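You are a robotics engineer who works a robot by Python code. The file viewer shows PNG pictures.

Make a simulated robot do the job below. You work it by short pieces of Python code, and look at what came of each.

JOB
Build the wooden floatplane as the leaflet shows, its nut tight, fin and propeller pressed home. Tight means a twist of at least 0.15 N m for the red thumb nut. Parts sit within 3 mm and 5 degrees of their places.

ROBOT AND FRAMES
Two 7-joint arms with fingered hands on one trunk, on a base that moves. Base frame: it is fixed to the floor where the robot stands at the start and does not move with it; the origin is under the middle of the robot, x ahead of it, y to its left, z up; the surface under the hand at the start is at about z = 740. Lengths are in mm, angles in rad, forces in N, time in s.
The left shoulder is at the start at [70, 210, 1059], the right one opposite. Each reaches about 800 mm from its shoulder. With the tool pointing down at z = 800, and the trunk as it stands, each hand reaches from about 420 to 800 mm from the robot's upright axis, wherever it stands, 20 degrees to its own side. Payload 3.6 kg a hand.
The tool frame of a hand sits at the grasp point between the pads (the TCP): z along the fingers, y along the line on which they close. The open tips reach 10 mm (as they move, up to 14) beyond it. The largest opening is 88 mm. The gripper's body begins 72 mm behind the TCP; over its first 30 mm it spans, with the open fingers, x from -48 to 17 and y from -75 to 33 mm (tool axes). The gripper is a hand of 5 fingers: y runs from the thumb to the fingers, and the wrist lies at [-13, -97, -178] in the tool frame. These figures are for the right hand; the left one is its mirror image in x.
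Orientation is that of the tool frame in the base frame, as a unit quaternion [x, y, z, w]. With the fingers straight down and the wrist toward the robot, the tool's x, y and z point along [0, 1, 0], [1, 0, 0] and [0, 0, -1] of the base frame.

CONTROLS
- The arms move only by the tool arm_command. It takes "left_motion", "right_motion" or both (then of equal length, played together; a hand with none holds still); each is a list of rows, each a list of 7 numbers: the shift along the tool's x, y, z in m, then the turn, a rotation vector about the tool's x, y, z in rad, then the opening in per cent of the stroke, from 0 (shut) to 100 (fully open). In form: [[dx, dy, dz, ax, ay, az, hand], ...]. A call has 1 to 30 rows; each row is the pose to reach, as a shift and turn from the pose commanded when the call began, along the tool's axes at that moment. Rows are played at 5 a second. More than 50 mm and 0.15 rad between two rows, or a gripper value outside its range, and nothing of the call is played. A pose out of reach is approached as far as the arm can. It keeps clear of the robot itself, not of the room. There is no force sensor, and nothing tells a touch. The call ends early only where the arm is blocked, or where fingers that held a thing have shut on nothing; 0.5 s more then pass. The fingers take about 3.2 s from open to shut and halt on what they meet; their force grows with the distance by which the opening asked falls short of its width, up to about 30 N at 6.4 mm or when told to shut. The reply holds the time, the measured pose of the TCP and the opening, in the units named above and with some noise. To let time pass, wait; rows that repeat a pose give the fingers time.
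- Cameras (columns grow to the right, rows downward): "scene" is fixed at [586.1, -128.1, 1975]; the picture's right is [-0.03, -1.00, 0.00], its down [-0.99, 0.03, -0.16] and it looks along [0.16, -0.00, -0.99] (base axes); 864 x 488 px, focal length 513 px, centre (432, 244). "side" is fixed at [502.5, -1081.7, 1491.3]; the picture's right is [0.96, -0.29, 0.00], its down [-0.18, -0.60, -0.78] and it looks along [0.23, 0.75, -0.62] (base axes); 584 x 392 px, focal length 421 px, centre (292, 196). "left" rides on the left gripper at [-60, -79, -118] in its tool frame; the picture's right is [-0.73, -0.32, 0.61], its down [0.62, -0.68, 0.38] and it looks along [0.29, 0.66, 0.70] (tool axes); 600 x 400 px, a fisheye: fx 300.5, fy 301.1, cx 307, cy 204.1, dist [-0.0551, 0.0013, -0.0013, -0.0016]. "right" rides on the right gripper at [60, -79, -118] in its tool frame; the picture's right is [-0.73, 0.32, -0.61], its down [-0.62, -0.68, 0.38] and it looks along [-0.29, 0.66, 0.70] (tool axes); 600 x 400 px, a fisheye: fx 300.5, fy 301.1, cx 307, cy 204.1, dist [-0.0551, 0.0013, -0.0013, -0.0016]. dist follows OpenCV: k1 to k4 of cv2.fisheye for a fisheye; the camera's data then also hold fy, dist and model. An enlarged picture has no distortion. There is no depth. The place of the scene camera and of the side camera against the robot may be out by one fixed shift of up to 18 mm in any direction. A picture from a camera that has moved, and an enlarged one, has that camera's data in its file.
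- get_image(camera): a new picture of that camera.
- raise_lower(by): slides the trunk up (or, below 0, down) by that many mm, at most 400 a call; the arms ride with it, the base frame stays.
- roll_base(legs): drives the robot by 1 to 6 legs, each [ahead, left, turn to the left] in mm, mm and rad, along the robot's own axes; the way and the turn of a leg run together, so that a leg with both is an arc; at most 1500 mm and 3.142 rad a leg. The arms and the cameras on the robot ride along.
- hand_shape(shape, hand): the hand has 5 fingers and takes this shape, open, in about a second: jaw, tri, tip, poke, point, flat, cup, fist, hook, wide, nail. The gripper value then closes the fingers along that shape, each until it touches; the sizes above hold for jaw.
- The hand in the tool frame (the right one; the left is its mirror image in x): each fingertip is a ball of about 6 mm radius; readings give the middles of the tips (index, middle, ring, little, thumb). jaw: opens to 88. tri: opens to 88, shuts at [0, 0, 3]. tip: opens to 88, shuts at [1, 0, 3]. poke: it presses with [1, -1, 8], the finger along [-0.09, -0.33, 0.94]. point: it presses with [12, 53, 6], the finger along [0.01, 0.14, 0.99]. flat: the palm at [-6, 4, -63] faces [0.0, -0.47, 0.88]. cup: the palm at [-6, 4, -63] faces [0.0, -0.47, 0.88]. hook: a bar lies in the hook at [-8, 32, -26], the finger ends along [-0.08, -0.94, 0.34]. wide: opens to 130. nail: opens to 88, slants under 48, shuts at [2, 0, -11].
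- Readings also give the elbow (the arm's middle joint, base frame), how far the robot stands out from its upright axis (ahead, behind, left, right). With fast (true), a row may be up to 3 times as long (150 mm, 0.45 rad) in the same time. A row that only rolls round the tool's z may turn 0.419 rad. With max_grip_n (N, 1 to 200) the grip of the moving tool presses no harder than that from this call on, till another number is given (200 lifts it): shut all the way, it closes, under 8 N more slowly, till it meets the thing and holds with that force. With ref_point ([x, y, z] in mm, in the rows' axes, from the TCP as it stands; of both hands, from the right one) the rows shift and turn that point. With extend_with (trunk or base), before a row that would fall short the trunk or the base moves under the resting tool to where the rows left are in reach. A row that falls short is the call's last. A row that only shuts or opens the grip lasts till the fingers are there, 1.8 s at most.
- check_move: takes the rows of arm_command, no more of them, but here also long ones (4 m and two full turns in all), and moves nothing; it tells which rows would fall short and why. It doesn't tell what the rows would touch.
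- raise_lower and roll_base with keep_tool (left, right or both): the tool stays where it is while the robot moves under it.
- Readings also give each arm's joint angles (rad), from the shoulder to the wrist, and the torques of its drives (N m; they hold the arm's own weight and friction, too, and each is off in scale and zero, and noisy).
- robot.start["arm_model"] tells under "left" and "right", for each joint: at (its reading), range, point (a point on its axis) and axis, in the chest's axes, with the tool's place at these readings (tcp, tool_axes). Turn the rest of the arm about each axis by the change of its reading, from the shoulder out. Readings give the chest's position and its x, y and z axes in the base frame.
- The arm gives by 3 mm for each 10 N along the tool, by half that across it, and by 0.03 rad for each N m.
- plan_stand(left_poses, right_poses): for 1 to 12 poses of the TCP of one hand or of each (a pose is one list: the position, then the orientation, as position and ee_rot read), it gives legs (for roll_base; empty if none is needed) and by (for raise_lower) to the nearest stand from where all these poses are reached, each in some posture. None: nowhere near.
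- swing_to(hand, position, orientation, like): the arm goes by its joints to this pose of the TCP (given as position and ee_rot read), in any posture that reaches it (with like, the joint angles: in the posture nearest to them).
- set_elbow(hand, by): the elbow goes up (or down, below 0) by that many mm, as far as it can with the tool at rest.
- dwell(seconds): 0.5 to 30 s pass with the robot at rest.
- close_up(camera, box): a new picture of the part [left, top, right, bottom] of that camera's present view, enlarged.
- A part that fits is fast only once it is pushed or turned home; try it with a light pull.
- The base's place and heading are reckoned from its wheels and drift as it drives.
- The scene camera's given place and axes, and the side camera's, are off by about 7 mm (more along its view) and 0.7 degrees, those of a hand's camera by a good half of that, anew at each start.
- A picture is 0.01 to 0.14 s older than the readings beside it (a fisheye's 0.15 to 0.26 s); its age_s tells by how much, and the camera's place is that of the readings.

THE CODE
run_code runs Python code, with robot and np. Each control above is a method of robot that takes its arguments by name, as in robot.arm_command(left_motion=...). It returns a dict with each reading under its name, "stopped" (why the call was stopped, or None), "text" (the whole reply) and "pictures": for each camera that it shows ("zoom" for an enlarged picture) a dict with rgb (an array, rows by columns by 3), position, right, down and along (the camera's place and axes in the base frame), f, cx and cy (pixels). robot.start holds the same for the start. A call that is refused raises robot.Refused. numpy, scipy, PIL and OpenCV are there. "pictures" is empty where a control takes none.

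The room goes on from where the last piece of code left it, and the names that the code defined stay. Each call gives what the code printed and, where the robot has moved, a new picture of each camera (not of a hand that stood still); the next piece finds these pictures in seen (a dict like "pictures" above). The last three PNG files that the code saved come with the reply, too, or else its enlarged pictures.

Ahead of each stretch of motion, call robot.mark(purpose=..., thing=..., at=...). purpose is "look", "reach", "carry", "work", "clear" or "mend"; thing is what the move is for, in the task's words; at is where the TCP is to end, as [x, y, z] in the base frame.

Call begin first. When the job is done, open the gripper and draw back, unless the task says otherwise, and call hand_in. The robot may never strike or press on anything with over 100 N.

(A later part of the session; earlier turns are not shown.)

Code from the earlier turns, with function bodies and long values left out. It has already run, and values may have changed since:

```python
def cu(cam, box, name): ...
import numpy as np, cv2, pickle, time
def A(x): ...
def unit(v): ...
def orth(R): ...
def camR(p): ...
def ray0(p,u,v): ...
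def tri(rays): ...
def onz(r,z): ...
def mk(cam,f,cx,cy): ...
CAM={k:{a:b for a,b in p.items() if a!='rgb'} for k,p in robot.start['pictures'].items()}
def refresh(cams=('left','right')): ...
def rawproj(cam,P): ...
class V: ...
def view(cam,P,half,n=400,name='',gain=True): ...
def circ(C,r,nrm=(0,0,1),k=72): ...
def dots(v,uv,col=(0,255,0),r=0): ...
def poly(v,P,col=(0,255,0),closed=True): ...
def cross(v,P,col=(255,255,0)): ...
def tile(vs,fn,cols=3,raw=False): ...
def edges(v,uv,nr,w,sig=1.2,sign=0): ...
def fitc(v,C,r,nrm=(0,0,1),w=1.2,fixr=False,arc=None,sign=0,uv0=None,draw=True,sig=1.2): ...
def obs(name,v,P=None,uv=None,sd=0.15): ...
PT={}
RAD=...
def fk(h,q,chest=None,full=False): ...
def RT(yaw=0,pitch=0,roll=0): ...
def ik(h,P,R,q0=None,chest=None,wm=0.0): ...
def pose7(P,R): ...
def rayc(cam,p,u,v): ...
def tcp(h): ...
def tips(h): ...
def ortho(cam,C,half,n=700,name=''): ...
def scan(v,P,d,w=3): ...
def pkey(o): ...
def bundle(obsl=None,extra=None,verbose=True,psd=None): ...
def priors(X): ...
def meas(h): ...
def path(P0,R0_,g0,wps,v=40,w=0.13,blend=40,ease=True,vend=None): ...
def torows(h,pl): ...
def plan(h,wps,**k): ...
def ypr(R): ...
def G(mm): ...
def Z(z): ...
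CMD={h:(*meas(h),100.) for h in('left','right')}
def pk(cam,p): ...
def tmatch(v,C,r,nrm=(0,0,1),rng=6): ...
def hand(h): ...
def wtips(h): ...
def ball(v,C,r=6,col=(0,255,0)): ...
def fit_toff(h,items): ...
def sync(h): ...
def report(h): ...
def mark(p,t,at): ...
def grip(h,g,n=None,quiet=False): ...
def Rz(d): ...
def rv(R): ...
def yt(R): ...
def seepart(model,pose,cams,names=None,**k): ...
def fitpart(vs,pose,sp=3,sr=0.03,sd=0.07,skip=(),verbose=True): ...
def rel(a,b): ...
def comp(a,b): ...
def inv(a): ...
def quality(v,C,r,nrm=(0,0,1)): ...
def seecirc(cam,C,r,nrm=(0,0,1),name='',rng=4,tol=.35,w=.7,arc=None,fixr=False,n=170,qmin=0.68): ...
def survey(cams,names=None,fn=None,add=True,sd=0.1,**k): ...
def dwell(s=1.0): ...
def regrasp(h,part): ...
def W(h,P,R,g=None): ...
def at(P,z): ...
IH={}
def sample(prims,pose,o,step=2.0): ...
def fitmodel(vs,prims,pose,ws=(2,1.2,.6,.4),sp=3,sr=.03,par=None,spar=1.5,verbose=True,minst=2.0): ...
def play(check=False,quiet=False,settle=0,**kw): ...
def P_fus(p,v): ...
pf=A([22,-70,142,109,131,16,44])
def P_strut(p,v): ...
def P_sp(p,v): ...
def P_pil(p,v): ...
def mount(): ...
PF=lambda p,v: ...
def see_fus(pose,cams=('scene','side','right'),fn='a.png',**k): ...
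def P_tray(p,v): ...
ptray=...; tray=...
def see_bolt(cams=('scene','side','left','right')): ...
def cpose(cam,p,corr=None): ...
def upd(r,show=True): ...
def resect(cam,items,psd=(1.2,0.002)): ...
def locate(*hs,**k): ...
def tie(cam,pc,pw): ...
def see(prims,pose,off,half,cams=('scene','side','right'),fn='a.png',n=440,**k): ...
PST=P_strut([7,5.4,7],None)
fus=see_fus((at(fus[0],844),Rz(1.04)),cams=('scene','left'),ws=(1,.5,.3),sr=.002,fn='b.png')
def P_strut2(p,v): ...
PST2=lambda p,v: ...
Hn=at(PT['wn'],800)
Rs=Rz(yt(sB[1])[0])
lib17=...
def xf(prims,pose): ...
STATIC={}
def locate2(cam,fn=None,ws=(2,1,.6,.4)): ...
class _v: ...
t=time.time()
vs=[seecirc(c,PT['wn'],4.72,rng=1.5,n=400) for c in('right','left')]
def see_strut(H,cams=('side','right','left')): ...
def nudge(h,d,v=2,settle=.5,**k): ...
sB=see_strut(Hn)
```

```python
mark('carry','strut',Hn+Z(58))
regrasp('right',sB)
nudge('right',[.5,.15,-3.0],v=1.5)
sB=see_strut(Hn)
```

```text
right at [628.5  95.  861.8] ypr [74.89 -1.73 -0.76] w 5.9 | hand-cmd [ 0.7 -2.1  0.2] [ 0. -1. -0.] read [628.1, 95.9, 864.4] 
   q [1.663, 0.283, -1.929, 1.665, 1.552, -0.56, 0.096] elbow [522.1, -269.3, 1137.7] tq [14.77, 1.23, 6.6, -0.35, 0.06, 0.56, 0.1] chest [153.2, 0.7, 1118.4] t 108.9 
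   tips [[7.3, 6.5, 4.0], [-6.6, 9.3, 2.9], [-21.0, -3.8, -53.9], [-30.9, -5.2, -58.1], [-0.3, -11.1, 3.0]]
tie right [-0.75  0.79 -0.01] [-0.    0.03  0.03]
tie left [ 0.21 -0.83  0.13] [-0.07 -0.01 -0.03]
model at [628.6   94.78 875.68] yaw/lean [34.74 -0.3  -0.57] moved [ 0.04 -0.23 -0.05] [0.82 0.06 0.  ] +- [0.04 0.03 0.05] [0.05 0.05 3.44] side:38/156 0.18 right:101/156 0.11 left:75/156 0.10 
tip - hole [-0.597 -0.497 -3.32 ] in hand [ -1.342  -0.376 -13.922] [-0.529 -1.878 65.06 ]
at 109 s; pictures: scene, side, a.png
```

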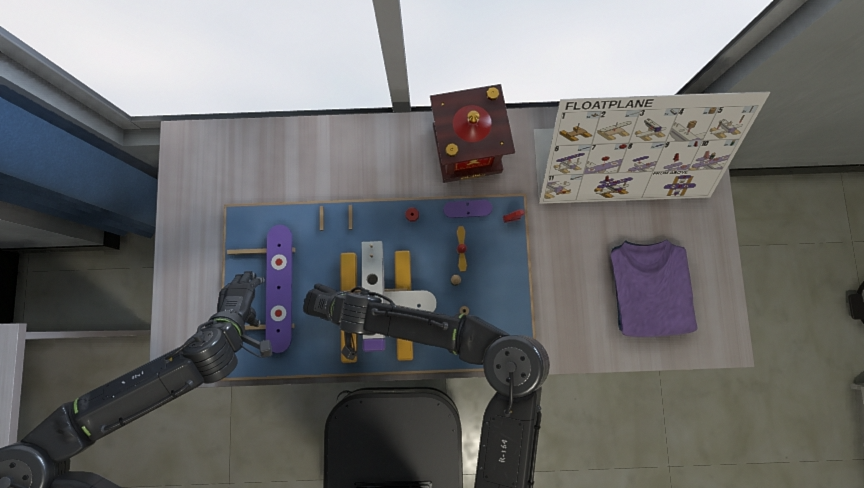

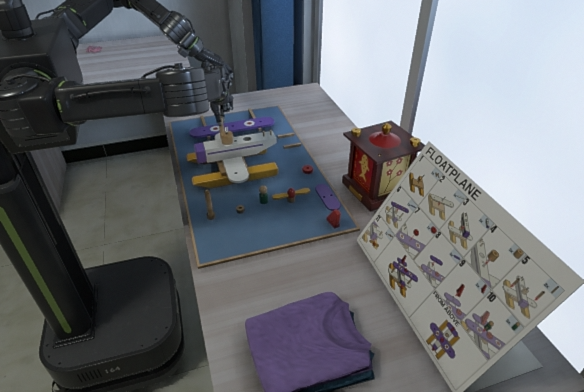

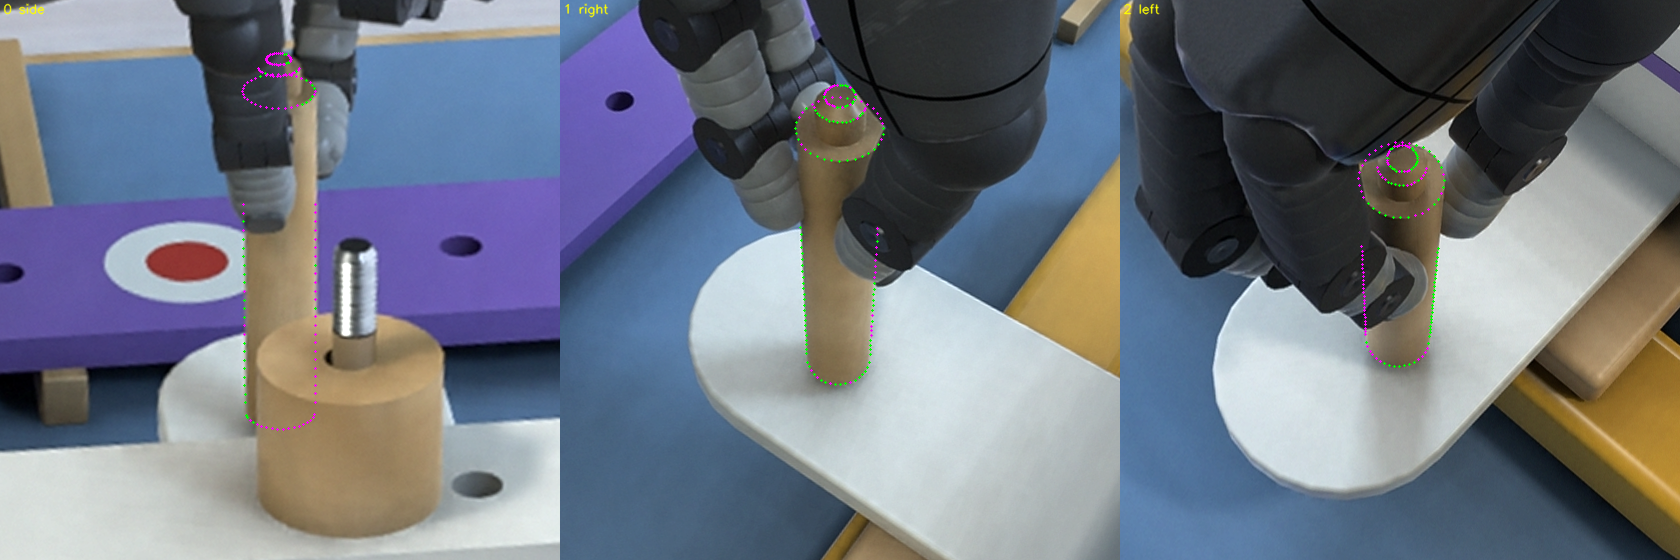

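```python
regrasp('right',sB)
nudge('right',[.6,.6,-3.8],v=2)
sB=see_strut(Hn)
assert sB[0][2]<872.8
mark('clear','strut',Hn+Z(120))
r=grip('right',G(34))
locate2('right'); locate2('left')
sB=see(PST2,(Hn+Z(72),np.eye(3)),[0,0,-42],55,cams=('side','right','left'),n=560,ws=(2,1,.5,.3),fn='b.png')
```

```text
right at [628.9  96.8 857.6] ypr [74.88 -1.69 -0.68] w 5.9 | hand-cmd [ 0.6  0.3 -0.4] [-0.  1. -1.] read [628.6, 98.7, 861.4] 
   q [1.655, 0.274, -1.93, 1.656, 1.545, -0.557, 0.098] elbow [518.4, -263.6, 1134.4] tq [14.77, 1.08, 6.6, -0.49, 0.07, 0.58, 0.11] chest [153.2, 0.7, 1118.4] t 110.1 
   tips [[7.3, 6.5, 4.0], [-8.3, 9.5, 2.9], [-21.0, -3.8, -53.9], [-30.9, -5.2, -58.1], [0.5, -11.1, 2.0]]
tie right [-1.09  0.74  0.48] [-0.   -0.06  0.04]
tie left [ 0.26 -1.44  0.06] [ 0.03 -0.01  0.03]
model at [629.41  96.78 872.12] yaw/lean [34.75 -0.08  0.53] moved [0.65 0.26 0.05] [-1.09  0.22 -0.  ] +- [0.04 0.03 0.05] [0.05 0.05 3.44] side:41/156 0.19 right:98/156 0.11 left:74/156 0.07 
tip - hole [-0.082 -0.017 -6.877] in hand [ -1.904   0.044 -13.952] [-1.183 -2.988 64.987]
right at [629.   96.8 857.6] ypr [74.88 -1.69 -0.68] w 32.6 | hand-cmd [ 0.7  0.3 -0.4] [-0.  1. -1.] read [628.6, 98.6, 861.4] 
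   q [1.655, 0.276, -1.93, 1.656, 1.545, -0.557, 0.098] elbow [518.4, -263.6, 1134.4] tq [14.59, 1.02, 6.54, -0.35, 0.05, 0.6, 0.1] chest [153.2, 0.7, 1118.4] t 112.0 
   tips [[7.1, 23.0, 4.3], [-7.4, 22.6, 4.1], [-21.0, -5.4, -47.1], [-30.9, -6.6, -52.5], [0.2, -23.7, 2.5]]
tie right [-1.13  0.72  0.52] [ 0.   -0.06  0.04]
tie left [ 0.31 -1.2   0.05] [-0.01 -0.02  0.01]
model at [629.07  96.32 872.07] yaw/lean [-0.   -0.02 -0.03] moved [-0.53  0.27  0.07] [ 0.03 -0.02 -0.  ] +- [0.04 0.03 0.04] [0.04 0.05 1.72] side:40/156 0.16 right:123/156 0.09 left:89/156 0.07
at 112 s; pictures: scene, right, side, a.png, b.png
```

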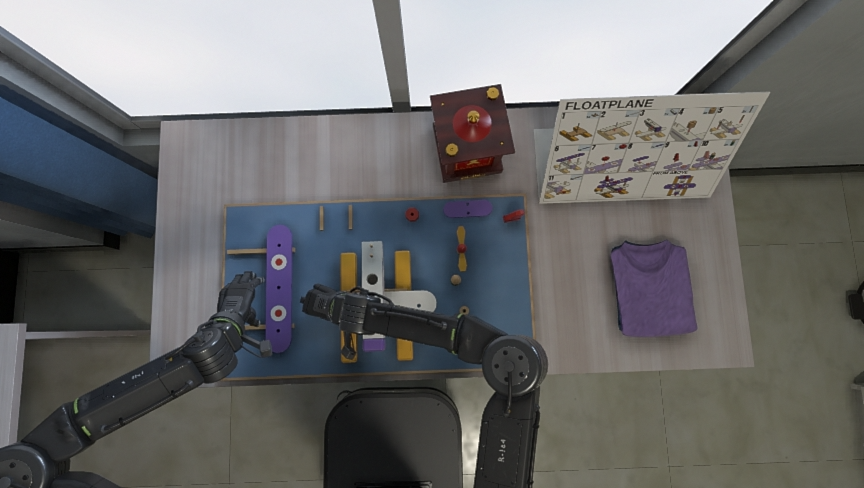

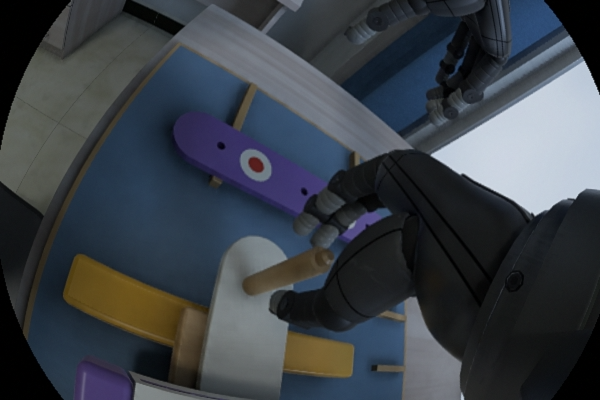

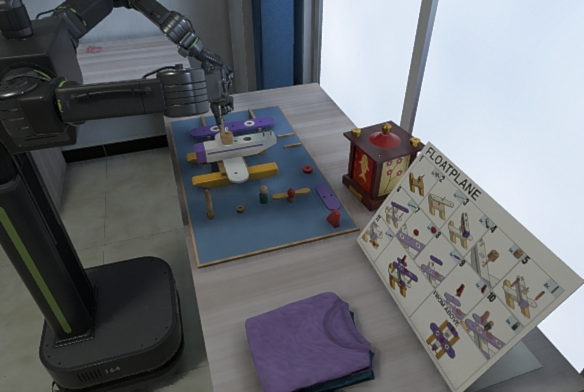

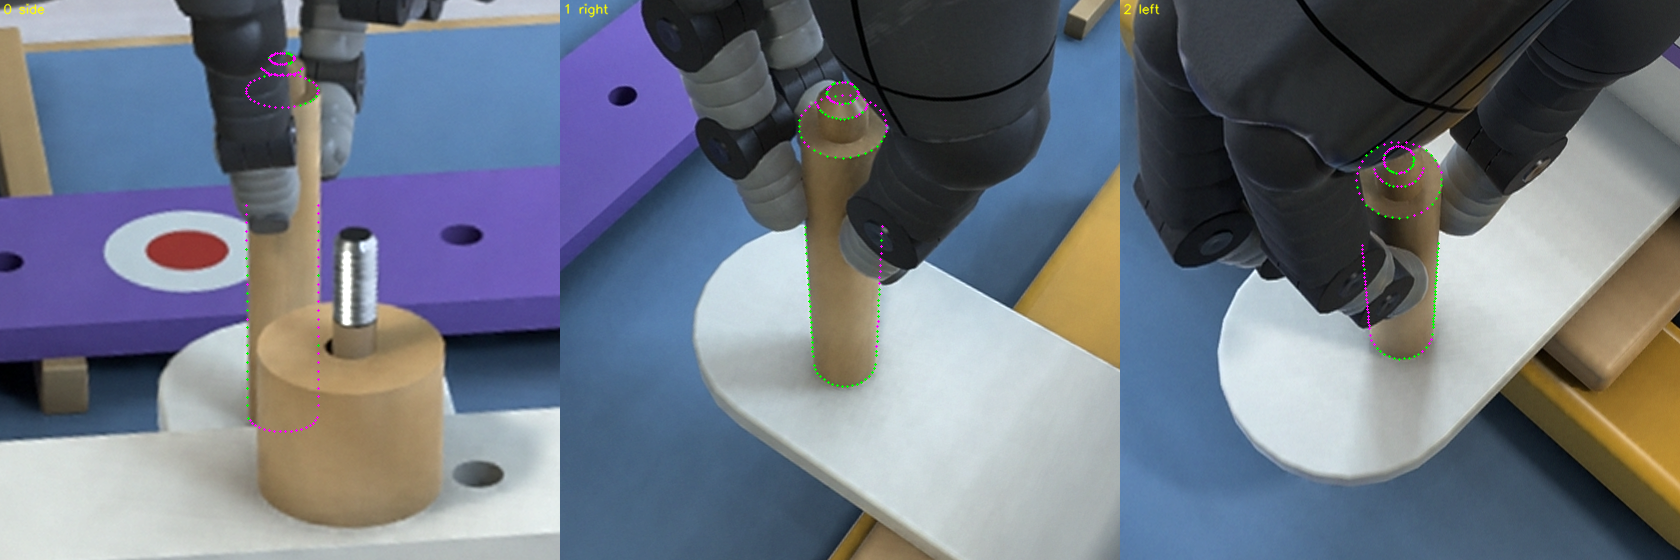

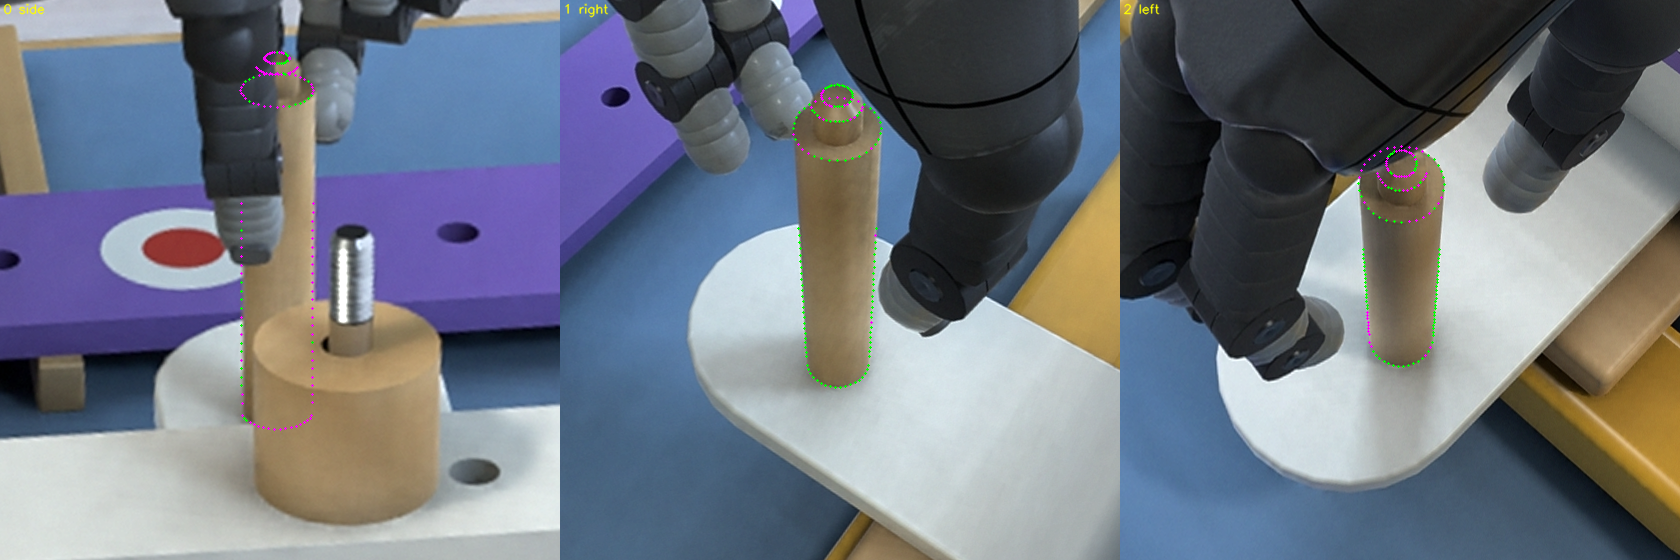

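```python
RAD.pop('wn'); sync('right')
sA=see(PST,(A([541,-211,831.0]),np.eye(3)),[0,0,-28],48,cams=('scene','side'),fn=None,ws=(2,1,.5,.3),sr=.003)
Pg=sA[0]-Z(15); Rg=RT(30); P0=CMD['right'][0]
mark('reach','strut',Pg)
pl=plan('right',[(at(P0,940),None,None),([580,-70,940],RT(52),None),(at(Pg,905),Rg,None),(at(Pg,853),Rg,None)],v=[25,40,35,18],blend=[25,60,30])
play(check=True,right=pl)
r=play(right=pl,settle=.5)
locate2('right'); report('right')
sA=see(PST,sA,[0,0,-28],48,cams=('side','right'),ws=(2,1,.5,.3))
```

```text
model at [ 541.05 -210.44  830.66] yaw/lean [-0.    0.01  0.03] moved [ 0.05  0.56 -0.34] [-0.03  0.01 -0.  ] +- [0.04 0.11 0.1 ] [0.17 0.06 0.17] scene:11/148 0.16 side:96/148 0.06 
16 rows: every row is in reach
right fingertips at the last pose, as now bent (base frame): [[558.0, -193.0, 851.0], [565.0, -205.0, 851.0], [547.0, -232.0, 902.0], [551.0, -241.0, 907.0], [521.0, -223.0, 852.0]]
right at [ 542.5 -210.7  851. ] ypr [30.21  0.15 -0.08] w 32.6 | hand-cmd [ 1.5 -0.2 -2. ] [-3.  2.  4.] read [543.7, -210.8, 856.5] 
   q [1.787, 1.351, -2.164, 2.424, 0.827, -0.784, 0.826] elbow [312.7, -503.1, 1122.7] tq [7.22, -0.71, 5.22, 1.15, -0.15, 0.44, 0.09] chest [151.7, 0.5, 1120.2] t 116.8 
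   tips [[7.1, 23.0, 4.3], [-7.4, 22.6, 4.1], [-21.0, -5.4, -47.1], [-30.9, -6.6, -52.5], [0.2, -23.7, 2.5]]
tie right [-0.35 -0.97  1.41] [-0.01  0.05 -0.  ]
right at [ 542.1 -211.7  852.4] ypr [30.2   0.2  -0.06] w 32.6 | hand-cmd [ 1.  -1.2 -0.6] [-3.  3.  4.] read [543.7, -210.8, 856.5] 
   q [1.787, 1.351, -2.164, 2.424, 0.827, -0.784, 0.826] elbow [312.7, -503.1, 1122.7] tq [7.22, -0.71, 5.22, 1.15, -0.15, 0.44, 0.09] chest [151.7, 0.5, 1120.2] t 116.8 
   tips [[7.1, 23.0, 4.3], [-7.4, 22.6, 4.1], [-21.0, -5.4, -47.1], [-30.9, -6.6, -52.5], [0.2, -23.7, 2.5]]
model at [ 540.94 -210.87  830.96] yaw/lean [ 0.    0.01 -0.  ] moved [-0.11 -0.43  0.29] [0.03 0.   0.  ] +- [0.03 0.03 0.05] [0.07 0.07 1.72] side:98/148 0.08 right:99/148 0.06
at 117 s; pictures: scene, right, side, a.png
```

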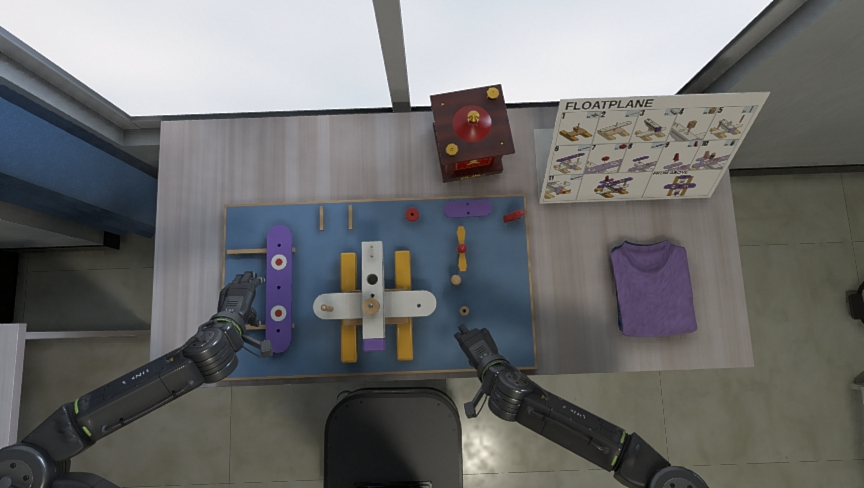

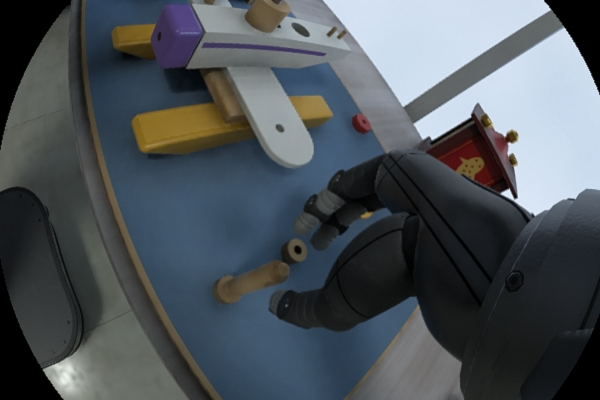

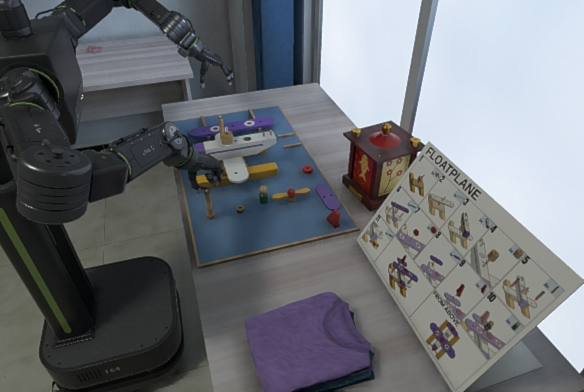

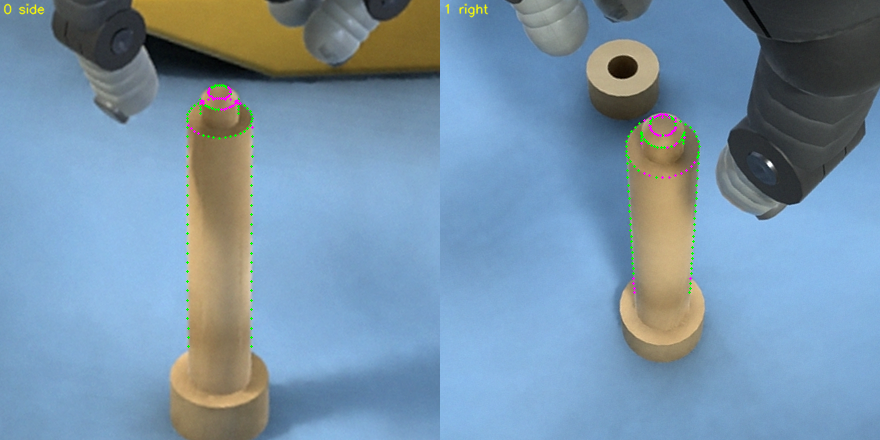

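```python
NH=[]
def look_nose():
    v=seecirc('right',fus[0]+fus[1]@A([-100,0,-22]),4.2,fus[1]@A([-1,0,0]),'nose',rng=5,n=300,tol=1); NH.append((v,v.ray(*v.uv))); print('nose hole',rel(fus,(v.C,np.eye(3)))[0],v.r)
look_nose()
sync('right'); Pg=sA[0]-Z(15)-Rg@A([-1.0,0,0])
r=play(right=plan('right',[(Pg,Rg,None)],v=13),quiet=True)
r=grip('right',0,9)
locate2('right'); look_nose()
sA=see(PST,sA,[0,0,-28],48,cams=('side','right'),ws=(2,1,.5,.3),fn=None)
print(regrasp('right',sA)[0]); Hf=at(PT['wf'],800); Rs=Rz(-5)
mark('carry','strut',Hf+Z(57))
P0=CMD['right'][0]; T=W('right',Hf+Z(79+5),Rs)
r=play(right=plan('right',[(P0+Z(14),None,None),(P0+Z(75),None,None),(T[0]+Z(28),T[1],None),T],v=[6,22,30,10],blend=[0,35,18]),settle=1)
sA=see_strut(Hf,('side','right'))
tile([n[0] for n in NH],'b.png')
```

```text
nose hole [-100.      -2.737  -19.701] 4.39
right at [ 540.8 -210.4  816. ] ypr [29.87 -0.38  0.16] w 4.3 | hand-cmd [ 0.4 -0.4  0.1] [ 6. -4. -2.] read [540.4, -209.4, 820.0] 
   q [1.607, 1.323, -2.117, 2.384, 0.653, -0.737, 0.92] elbow [320.1, -502.8, 1108.2] tq [7.29, 0.65, 5.07, 1.54, -0.19, 0.41, 0.11] chest [151.7, 0.6, 1119.9] t 120.0 
   tips [[7.7, 5.4, 3.3], [-7.3, 8.5, 4.2], [-20.6, -6.0, -50.0], [-29.8, -6.8, -55.6], [0.8, -10.0, 3.1]]
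tie right [-0.33  0.51  1.33] [-0.06  0.08 -0.01]
nose hole [-100.      -2.718  -20.284] 4.4
model at [ 540.48 -211.3   831.42] yaw/lean [ 0.    0.23 -0.42] moved [-0.46 -0.43  0.46] [ 0.42  0.22 -0.  ] +- [0.05 0.04 0.05] [0.07 0.08 1.72] side:69/148 0.13 right:72/148 0.10 
[ -1.186  -0.415 -14.185]
right at [ 634.5 -101.7  867.1] ypr [24.58 -0.41 -0.41] w 4.3 | hand-cmd [ 1.7  1.  -2.7] [-0. -3. -5.] read [634.3, -101.2, 871.3] 
   q [1.66, 0.824, -1.922, 2.135, 0.845, -0.953, 1.162] elbow [446.4, -414.7, 1133.3] tq [12.1, 0.55, 6.34, 0.32, -0.3, 0.31, 0.1] chest [153.1, -0.3, 1120.0] t 124.2 
   tips [[7.2, 7.1, 2.9], [-8.5, 9.2, 4.3], [-21.2, -3.5, -54.8], [-30.0, -5.0, -59.3], [0.5, -11.1, 2.6]]
tie right [-0.5  -0.7   0.67] [-0.03  0.05 -0.01]
model at [ 634.27 -104.16  881.62] yaw/lean [-5.29  0.64 -0.69] moved [ 0.36 -0.46 -0.23] [0.73 0.74 0.  ] +- [0.05 0.05 0.04] [0.07 0.07 3.44] side:108/156 0.08 right:79/156 0.12 
tip - hole [0.507 0.702 2.63 ] in hand [ -1.748  -0.284 -13.948] [ 0.044 -1.171 65.027]
at 124 s; pictures: scene, right, side, a.png, b.png
```

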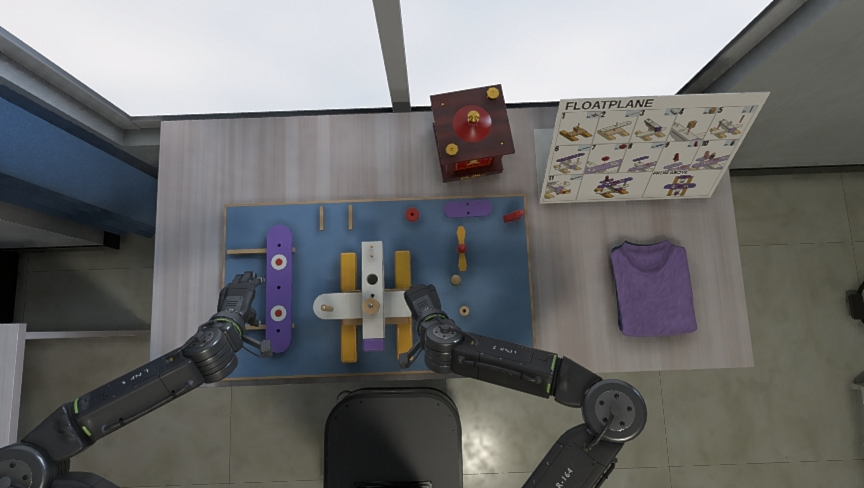

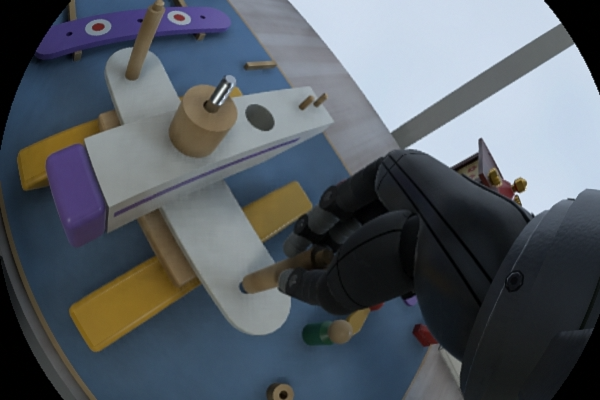

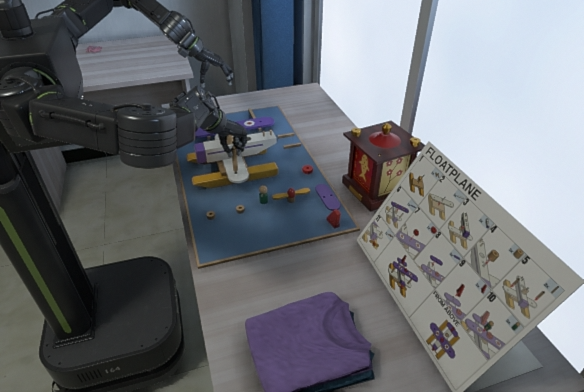

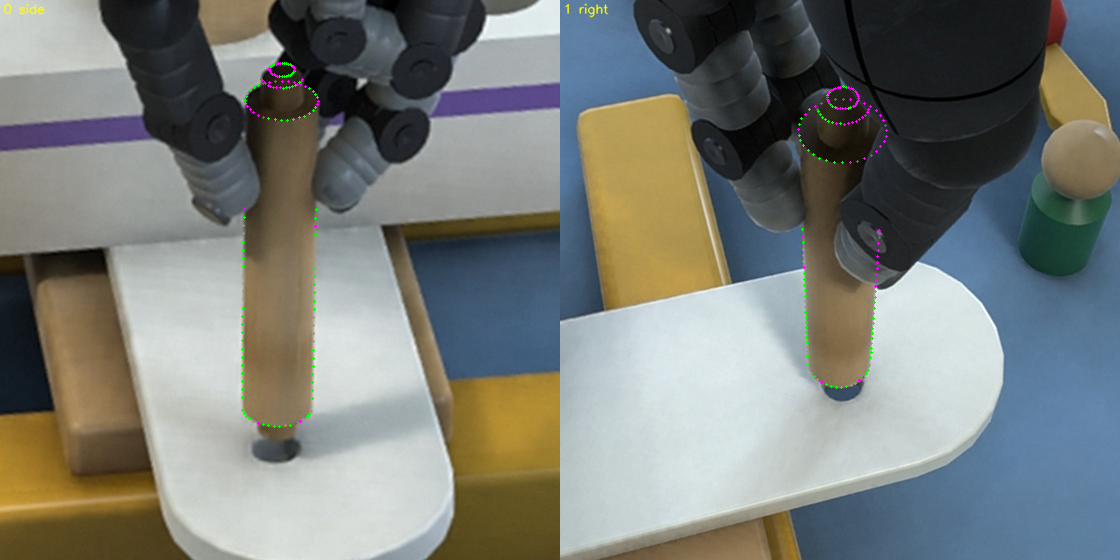

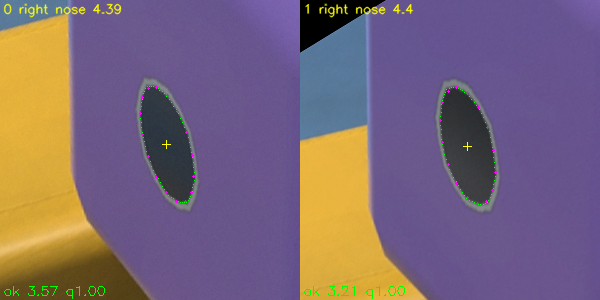

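```python
for v,(o,d) in NH:
    o2=fus[1].T@(o-fus[0]); d2=fus[1].T@d; print('nose hole',o2-d2*o2[1]/d2[1])
regrasp('right',sA)
nudge('right',[-.25,-.3,-3.2],v=1.6)
sA=see_strut(Hf,('side','right'))
```

```text
nose hole [-98.624   0.    -21.91 ]
nose hole [-98.589   0.    -21.983]
right at [ 634.1 -102.7  863.9] ypr [24.55 -0.39 -0.3 ] w 3.6 | hand-cmd [ 0.4  0.1 -0.5] [ 2.  0. -0.] read [632.6, -101.5, 868.5] 
   q [1.651, 0.82, -1.922, 2.136, 0.834, -0.955, 1.169] elbow [447.6, -416.2, 1128.7] tq [12.12, 0.45, 6.25, 0.43, -0.3, 0.31, 0.09] chest [153.2, -0.3, 1120.0] t 125.8 
   tips [[7.2, 7.1, 2.9], [-8.5, 9.2, 4.3], [-21.2, -3.5, -54.8], [-30.0, -5.0, -59.3], [0.5, -11.1, 2.6]]
tie right [-1.22  1.23  1.1 ] [-0.12  0.01  0.01]
model at [ 633.11 -103.66  878.86] yaw/lean [-5.31  0.19 -1.26] moved [-0.1  -0.33 -0.14] [ 0.57 -0.47 -0.01] +- [0.05 0.05 0.04] [0.07 0.08 3.44] side:96/156 0.07 right:86/156 0.12 
tip - hole [-0.038  1.996 -0.116] in hand [ -2.006  -0.51  -13.804] [ 0.233 -0.48  65.164]
at 126 s; pictures: scene, side, a.png
```

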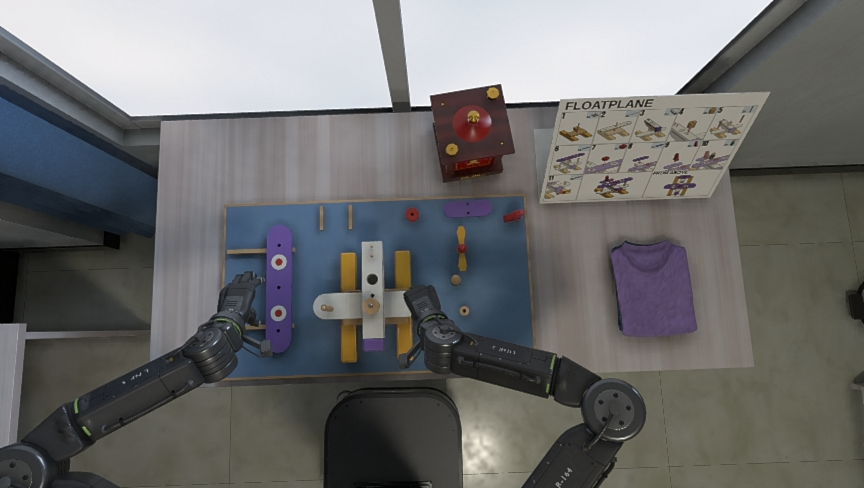

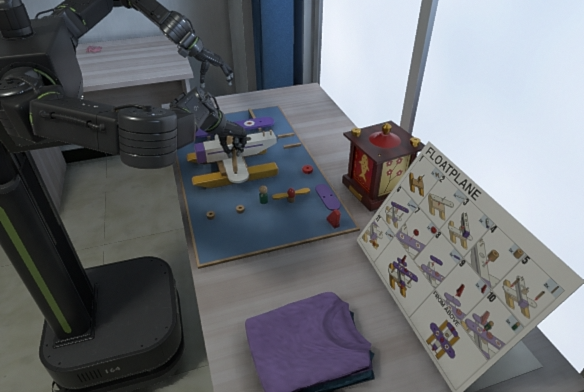

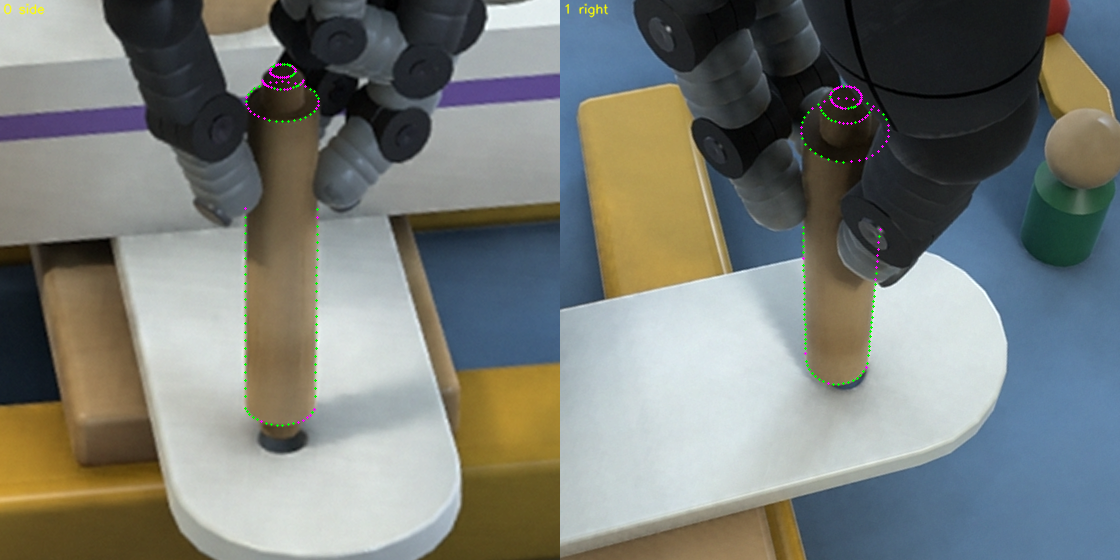

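```python
regrasp('right',sA)
nudge('right',[0,-1.4,-0.7],v=1.0)
sA=see_strut(Hf,('side','right'))
```

```text
right at [ 633.2 -102.2  864.6] ypr [24.52 -0.43 -0.36] w 4.2 | hand-cmd [0.4 0.9 0.3] [ 1. -1. -1.] read [633.4, -102.6, 866.9] 
   q [1.679, 0.817, -1.95, 2.138, 0.841, -0.941, 1.182] elbow [449.9, -417.9, 1131.5] tq [11.69, 0.22, 6.16, 0.26, -0.31, 0.3, 0.11] chest [152.3, 0.3, 1117.3] t 126.9 
   tips [[7.9, 6.9, 2.9], [-6.7, 8.3, 3.6], [-21.2, -3.5, -54.8], [-30.0, -5.0, -59.3], [0.5, -11.1, 2.6]]
tie right [-0.31 -0.02 -0.11] [-0.1   0.05  0.04]
model at [ 633.83 -103.81  878.48] yaw/lean [-5.28  1.92 -0.44] moved [0.76 0.55 0.18] [-0.8   1.75  0.04] +- [0.05 0.05 0.05] [0.09 0.08 3.44] side:98/156 0.10 right:93/156 0.11 
tip - hole [-1.701  0.714 -0.476] in hand [ -1.821   0.409 -13.978] [ 0.422 -2.211 64.947]
at 127 s; pictures: scene, side, a.png
```

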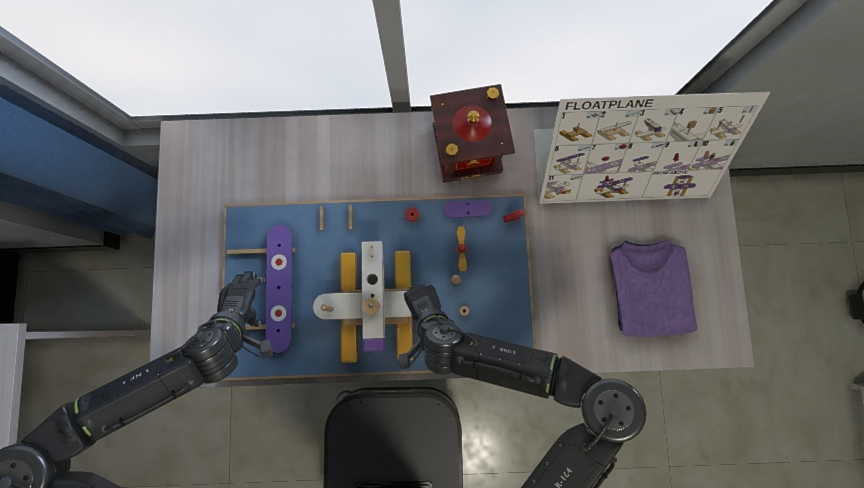

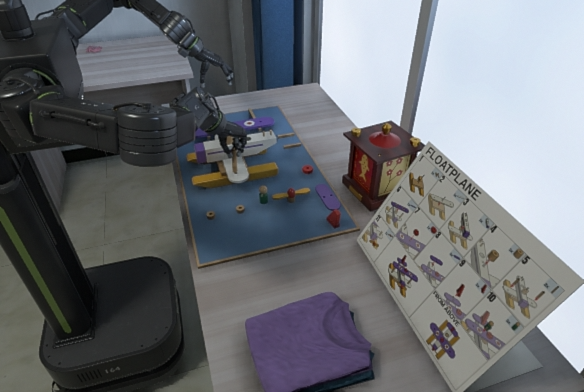

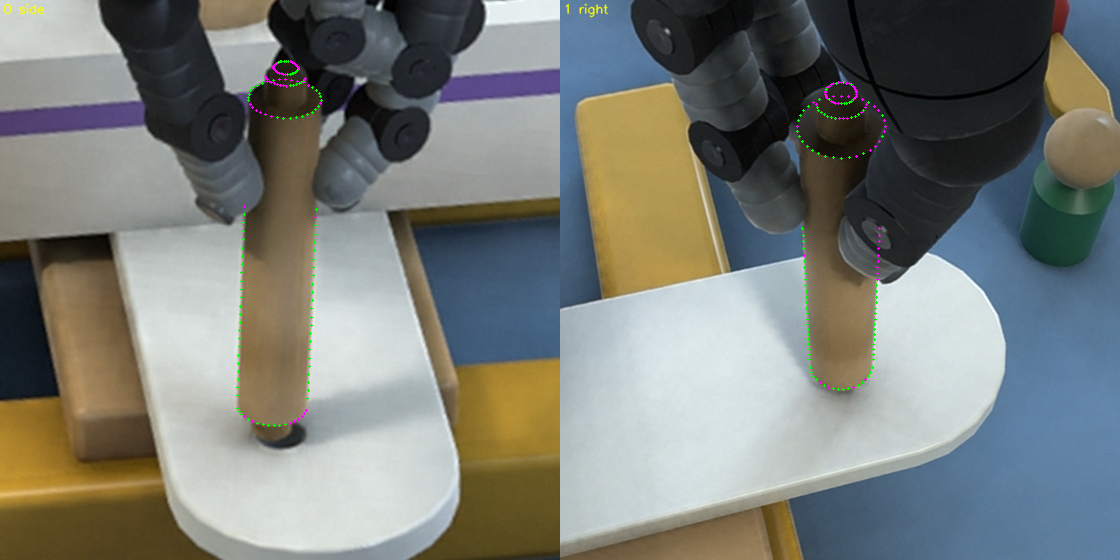

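```python
regrasp('right',sA)
nudge('right',[.6,-.2,-2.0],v=1.0,settle=0)
sA=see_strut(Hf,('side','right'))
```

```text
right at [ 634.8 -102.8  863.3] ypr [24.58 -0.32 -0.43] w 3.6 | hand-cmd [ 1.4 -0.3  0.8] [-0.  0.  0.] read [633.5, -102.4, 866.1] 
   q [1.677, 0.819, -1.95, 2.135, 0.84, -0.937, 1.178] elbow [450.1, -416.7, 1132.5] tq [11.7, 0.28, 6.28, 0.12, -0.25, 0.36, 0.04] chest [152.4, 0.3, 1117.3] t 128.0 
   tips [[8.0, 6.2, 3.3], [-5.5, 8.3, 4.4], [-21.2, -3.5, -54.8], [-30.0, -5.0, -59.3], [0.5, -11.1, 2.6]]
tie right [-1.16 -0.45  0.31] [ 0.05 -0.01  0.  ]
model at [ 634.01 -104.01  877.38] yaw/lean [-5.26  1.27  0.31] moved [-0.66  0.61 -0.19] [-0.79 -0.65  0.02] +- [0.05 0.04 0.04] [0.11 0.06 3.44] side:98/156 0.08 right:89/156 0.11 
tip - hole [-0.633 -0.516 -1.602] in hand [ -0.992   0.064 -13.799] [-0.118 -2.19  65.164]
at 128 s; pictures: scene, side, a.png
```

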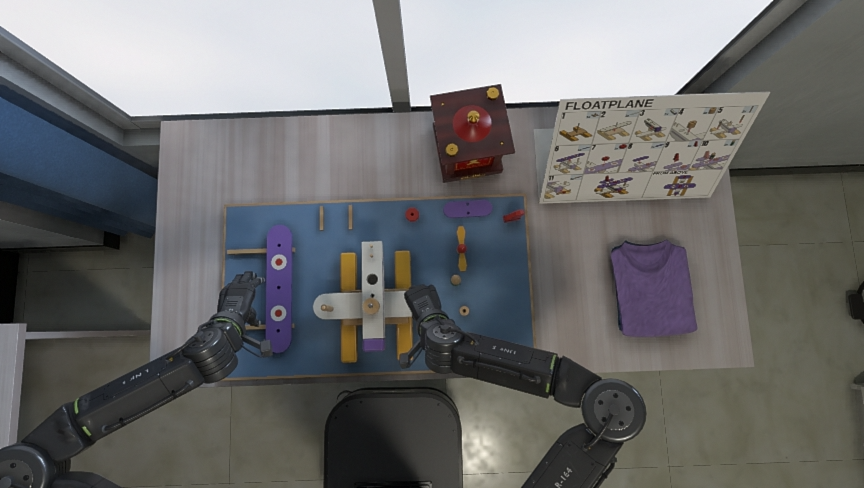

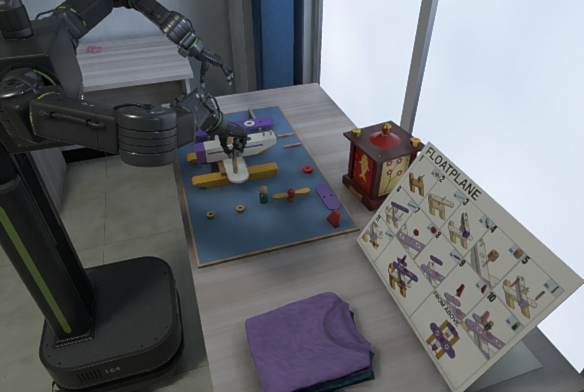

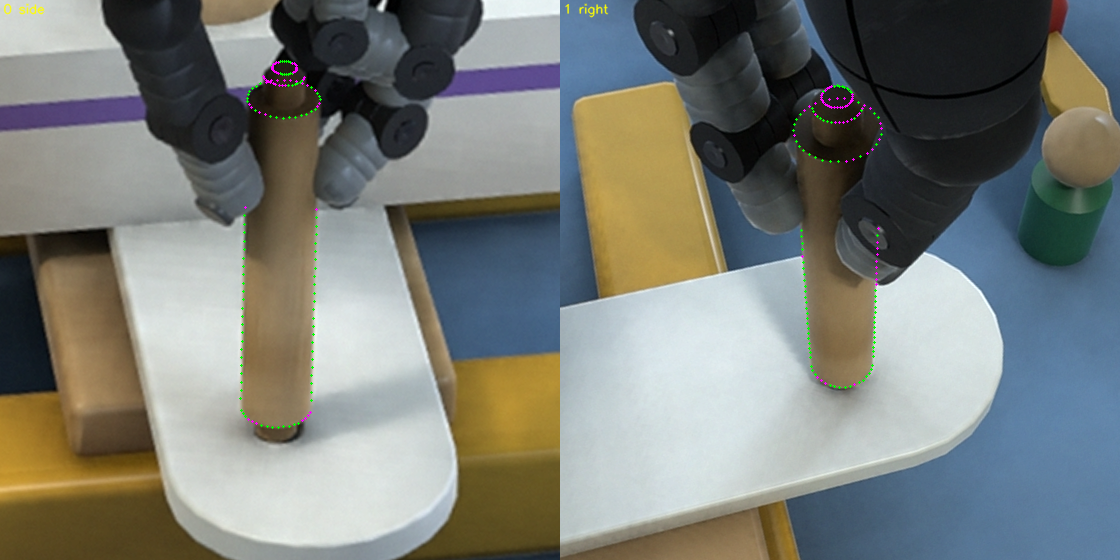

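```python
regrasp('right',sA)
nudge('right',[-.5,0,-5.3],v=1.8,settle=0)
sA=see_strut(Hf,('side','right'))
assert sA[0][2]<873.2
mark('clear','strut',Hf+Z(120))
r=grip('right',G(34))
RAD.pop('wf'); locate2('right')
sA=see(PST2,(Hf+Z(72),np.eye(3)),[0,0,-42],55,cams=('side','right'),n=560,ws=(2,1,.5,.3),fn='b.png')
```

```text
right at [ 633.  -104.1  857.9] ypr [24.59 -0.39 -0.52] w 3.5 | hand-cmd [-0.1 -1.  -0.4] [-2. -2.  0.] read [633.7, -102.4, 861.1] 
   q [1.663, 0.82, -1.951, 2.135, 0.82, -0.934, 1.183] elbow [446.9, -417.0, 1128.1] tq [11.37, 0.88, 6.0, 0.7, -0.34, 0.26, 0.15] chest [152.4, 0.3, 1117.3] t 129.0 
   tips [[8.7, 6.6, 2.5], [-5.5, 8.3, 4.4], [-21.2, -3.5, -54.8], [-30.0, -5.0, -59.3], [1.0, -11.1, 3.1]]
tie right [0.71 0.24 1.47] [ 0.09  0.07 -0.01]
model at [ 633.15 -104.65  872.33] yaw/lean [-5.26  0.54  0.02] moved [-0.77 -0.11 -0.65] [ 0.3  -0.71 -0.  ] +- [0.06 0.07 0.05] [0.09 0.08 3.44] side:102/156 0.07 right:59/156 0.15 
tip - hole [-0.478 -0.77  -6.67 ] in hand [ -0.764  -0.681 -13.154] [ 0.083 -1.867 65.833]
right at [ 632.7 -104.3  857.9] ypr [24.57 -0.35 -0.5 ] w 33.5 | hand-cmd [-0.4 -1.1 -0.4] [-2. -1. -0.] read [633.5, -102.5, 861.1] 
   q [1.663, 0.822, -1.951, 2.135, 0.822, -0.934, 1.183] elbow [446.9, -417.0, 1128.1] tq [11.98, 0.46, 6.21, 0.35, -0.3, 0.3, 0.11] chest [152.3, 0.3, 1117.3] t 130.7 
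   tips [[6.5, 23.1, 2.8], [-7.1, 23.0, 2.7], [-20.7, -4.6, -46.8], [-30.1, -6.9, -52.2], [0.6, -24.4, 2.6]]
tie right [ 0.11 -0.01  0.48] [ 0.09  0.05 -0.  ]
model at [ 632.37 -104.59  871.97] yaw/lean [-0.   -0.04 -0.02] moved [-0.52 -0.67 -0.03] [ 0.02 -0.04 -0.  ] +- [0.04 0.03 0.04] [0.05 0.06 1.72] side:110/156 0.10 right:129/156 0.10
at 131 s; pictures: scene, right, side, a.png, b.png
```

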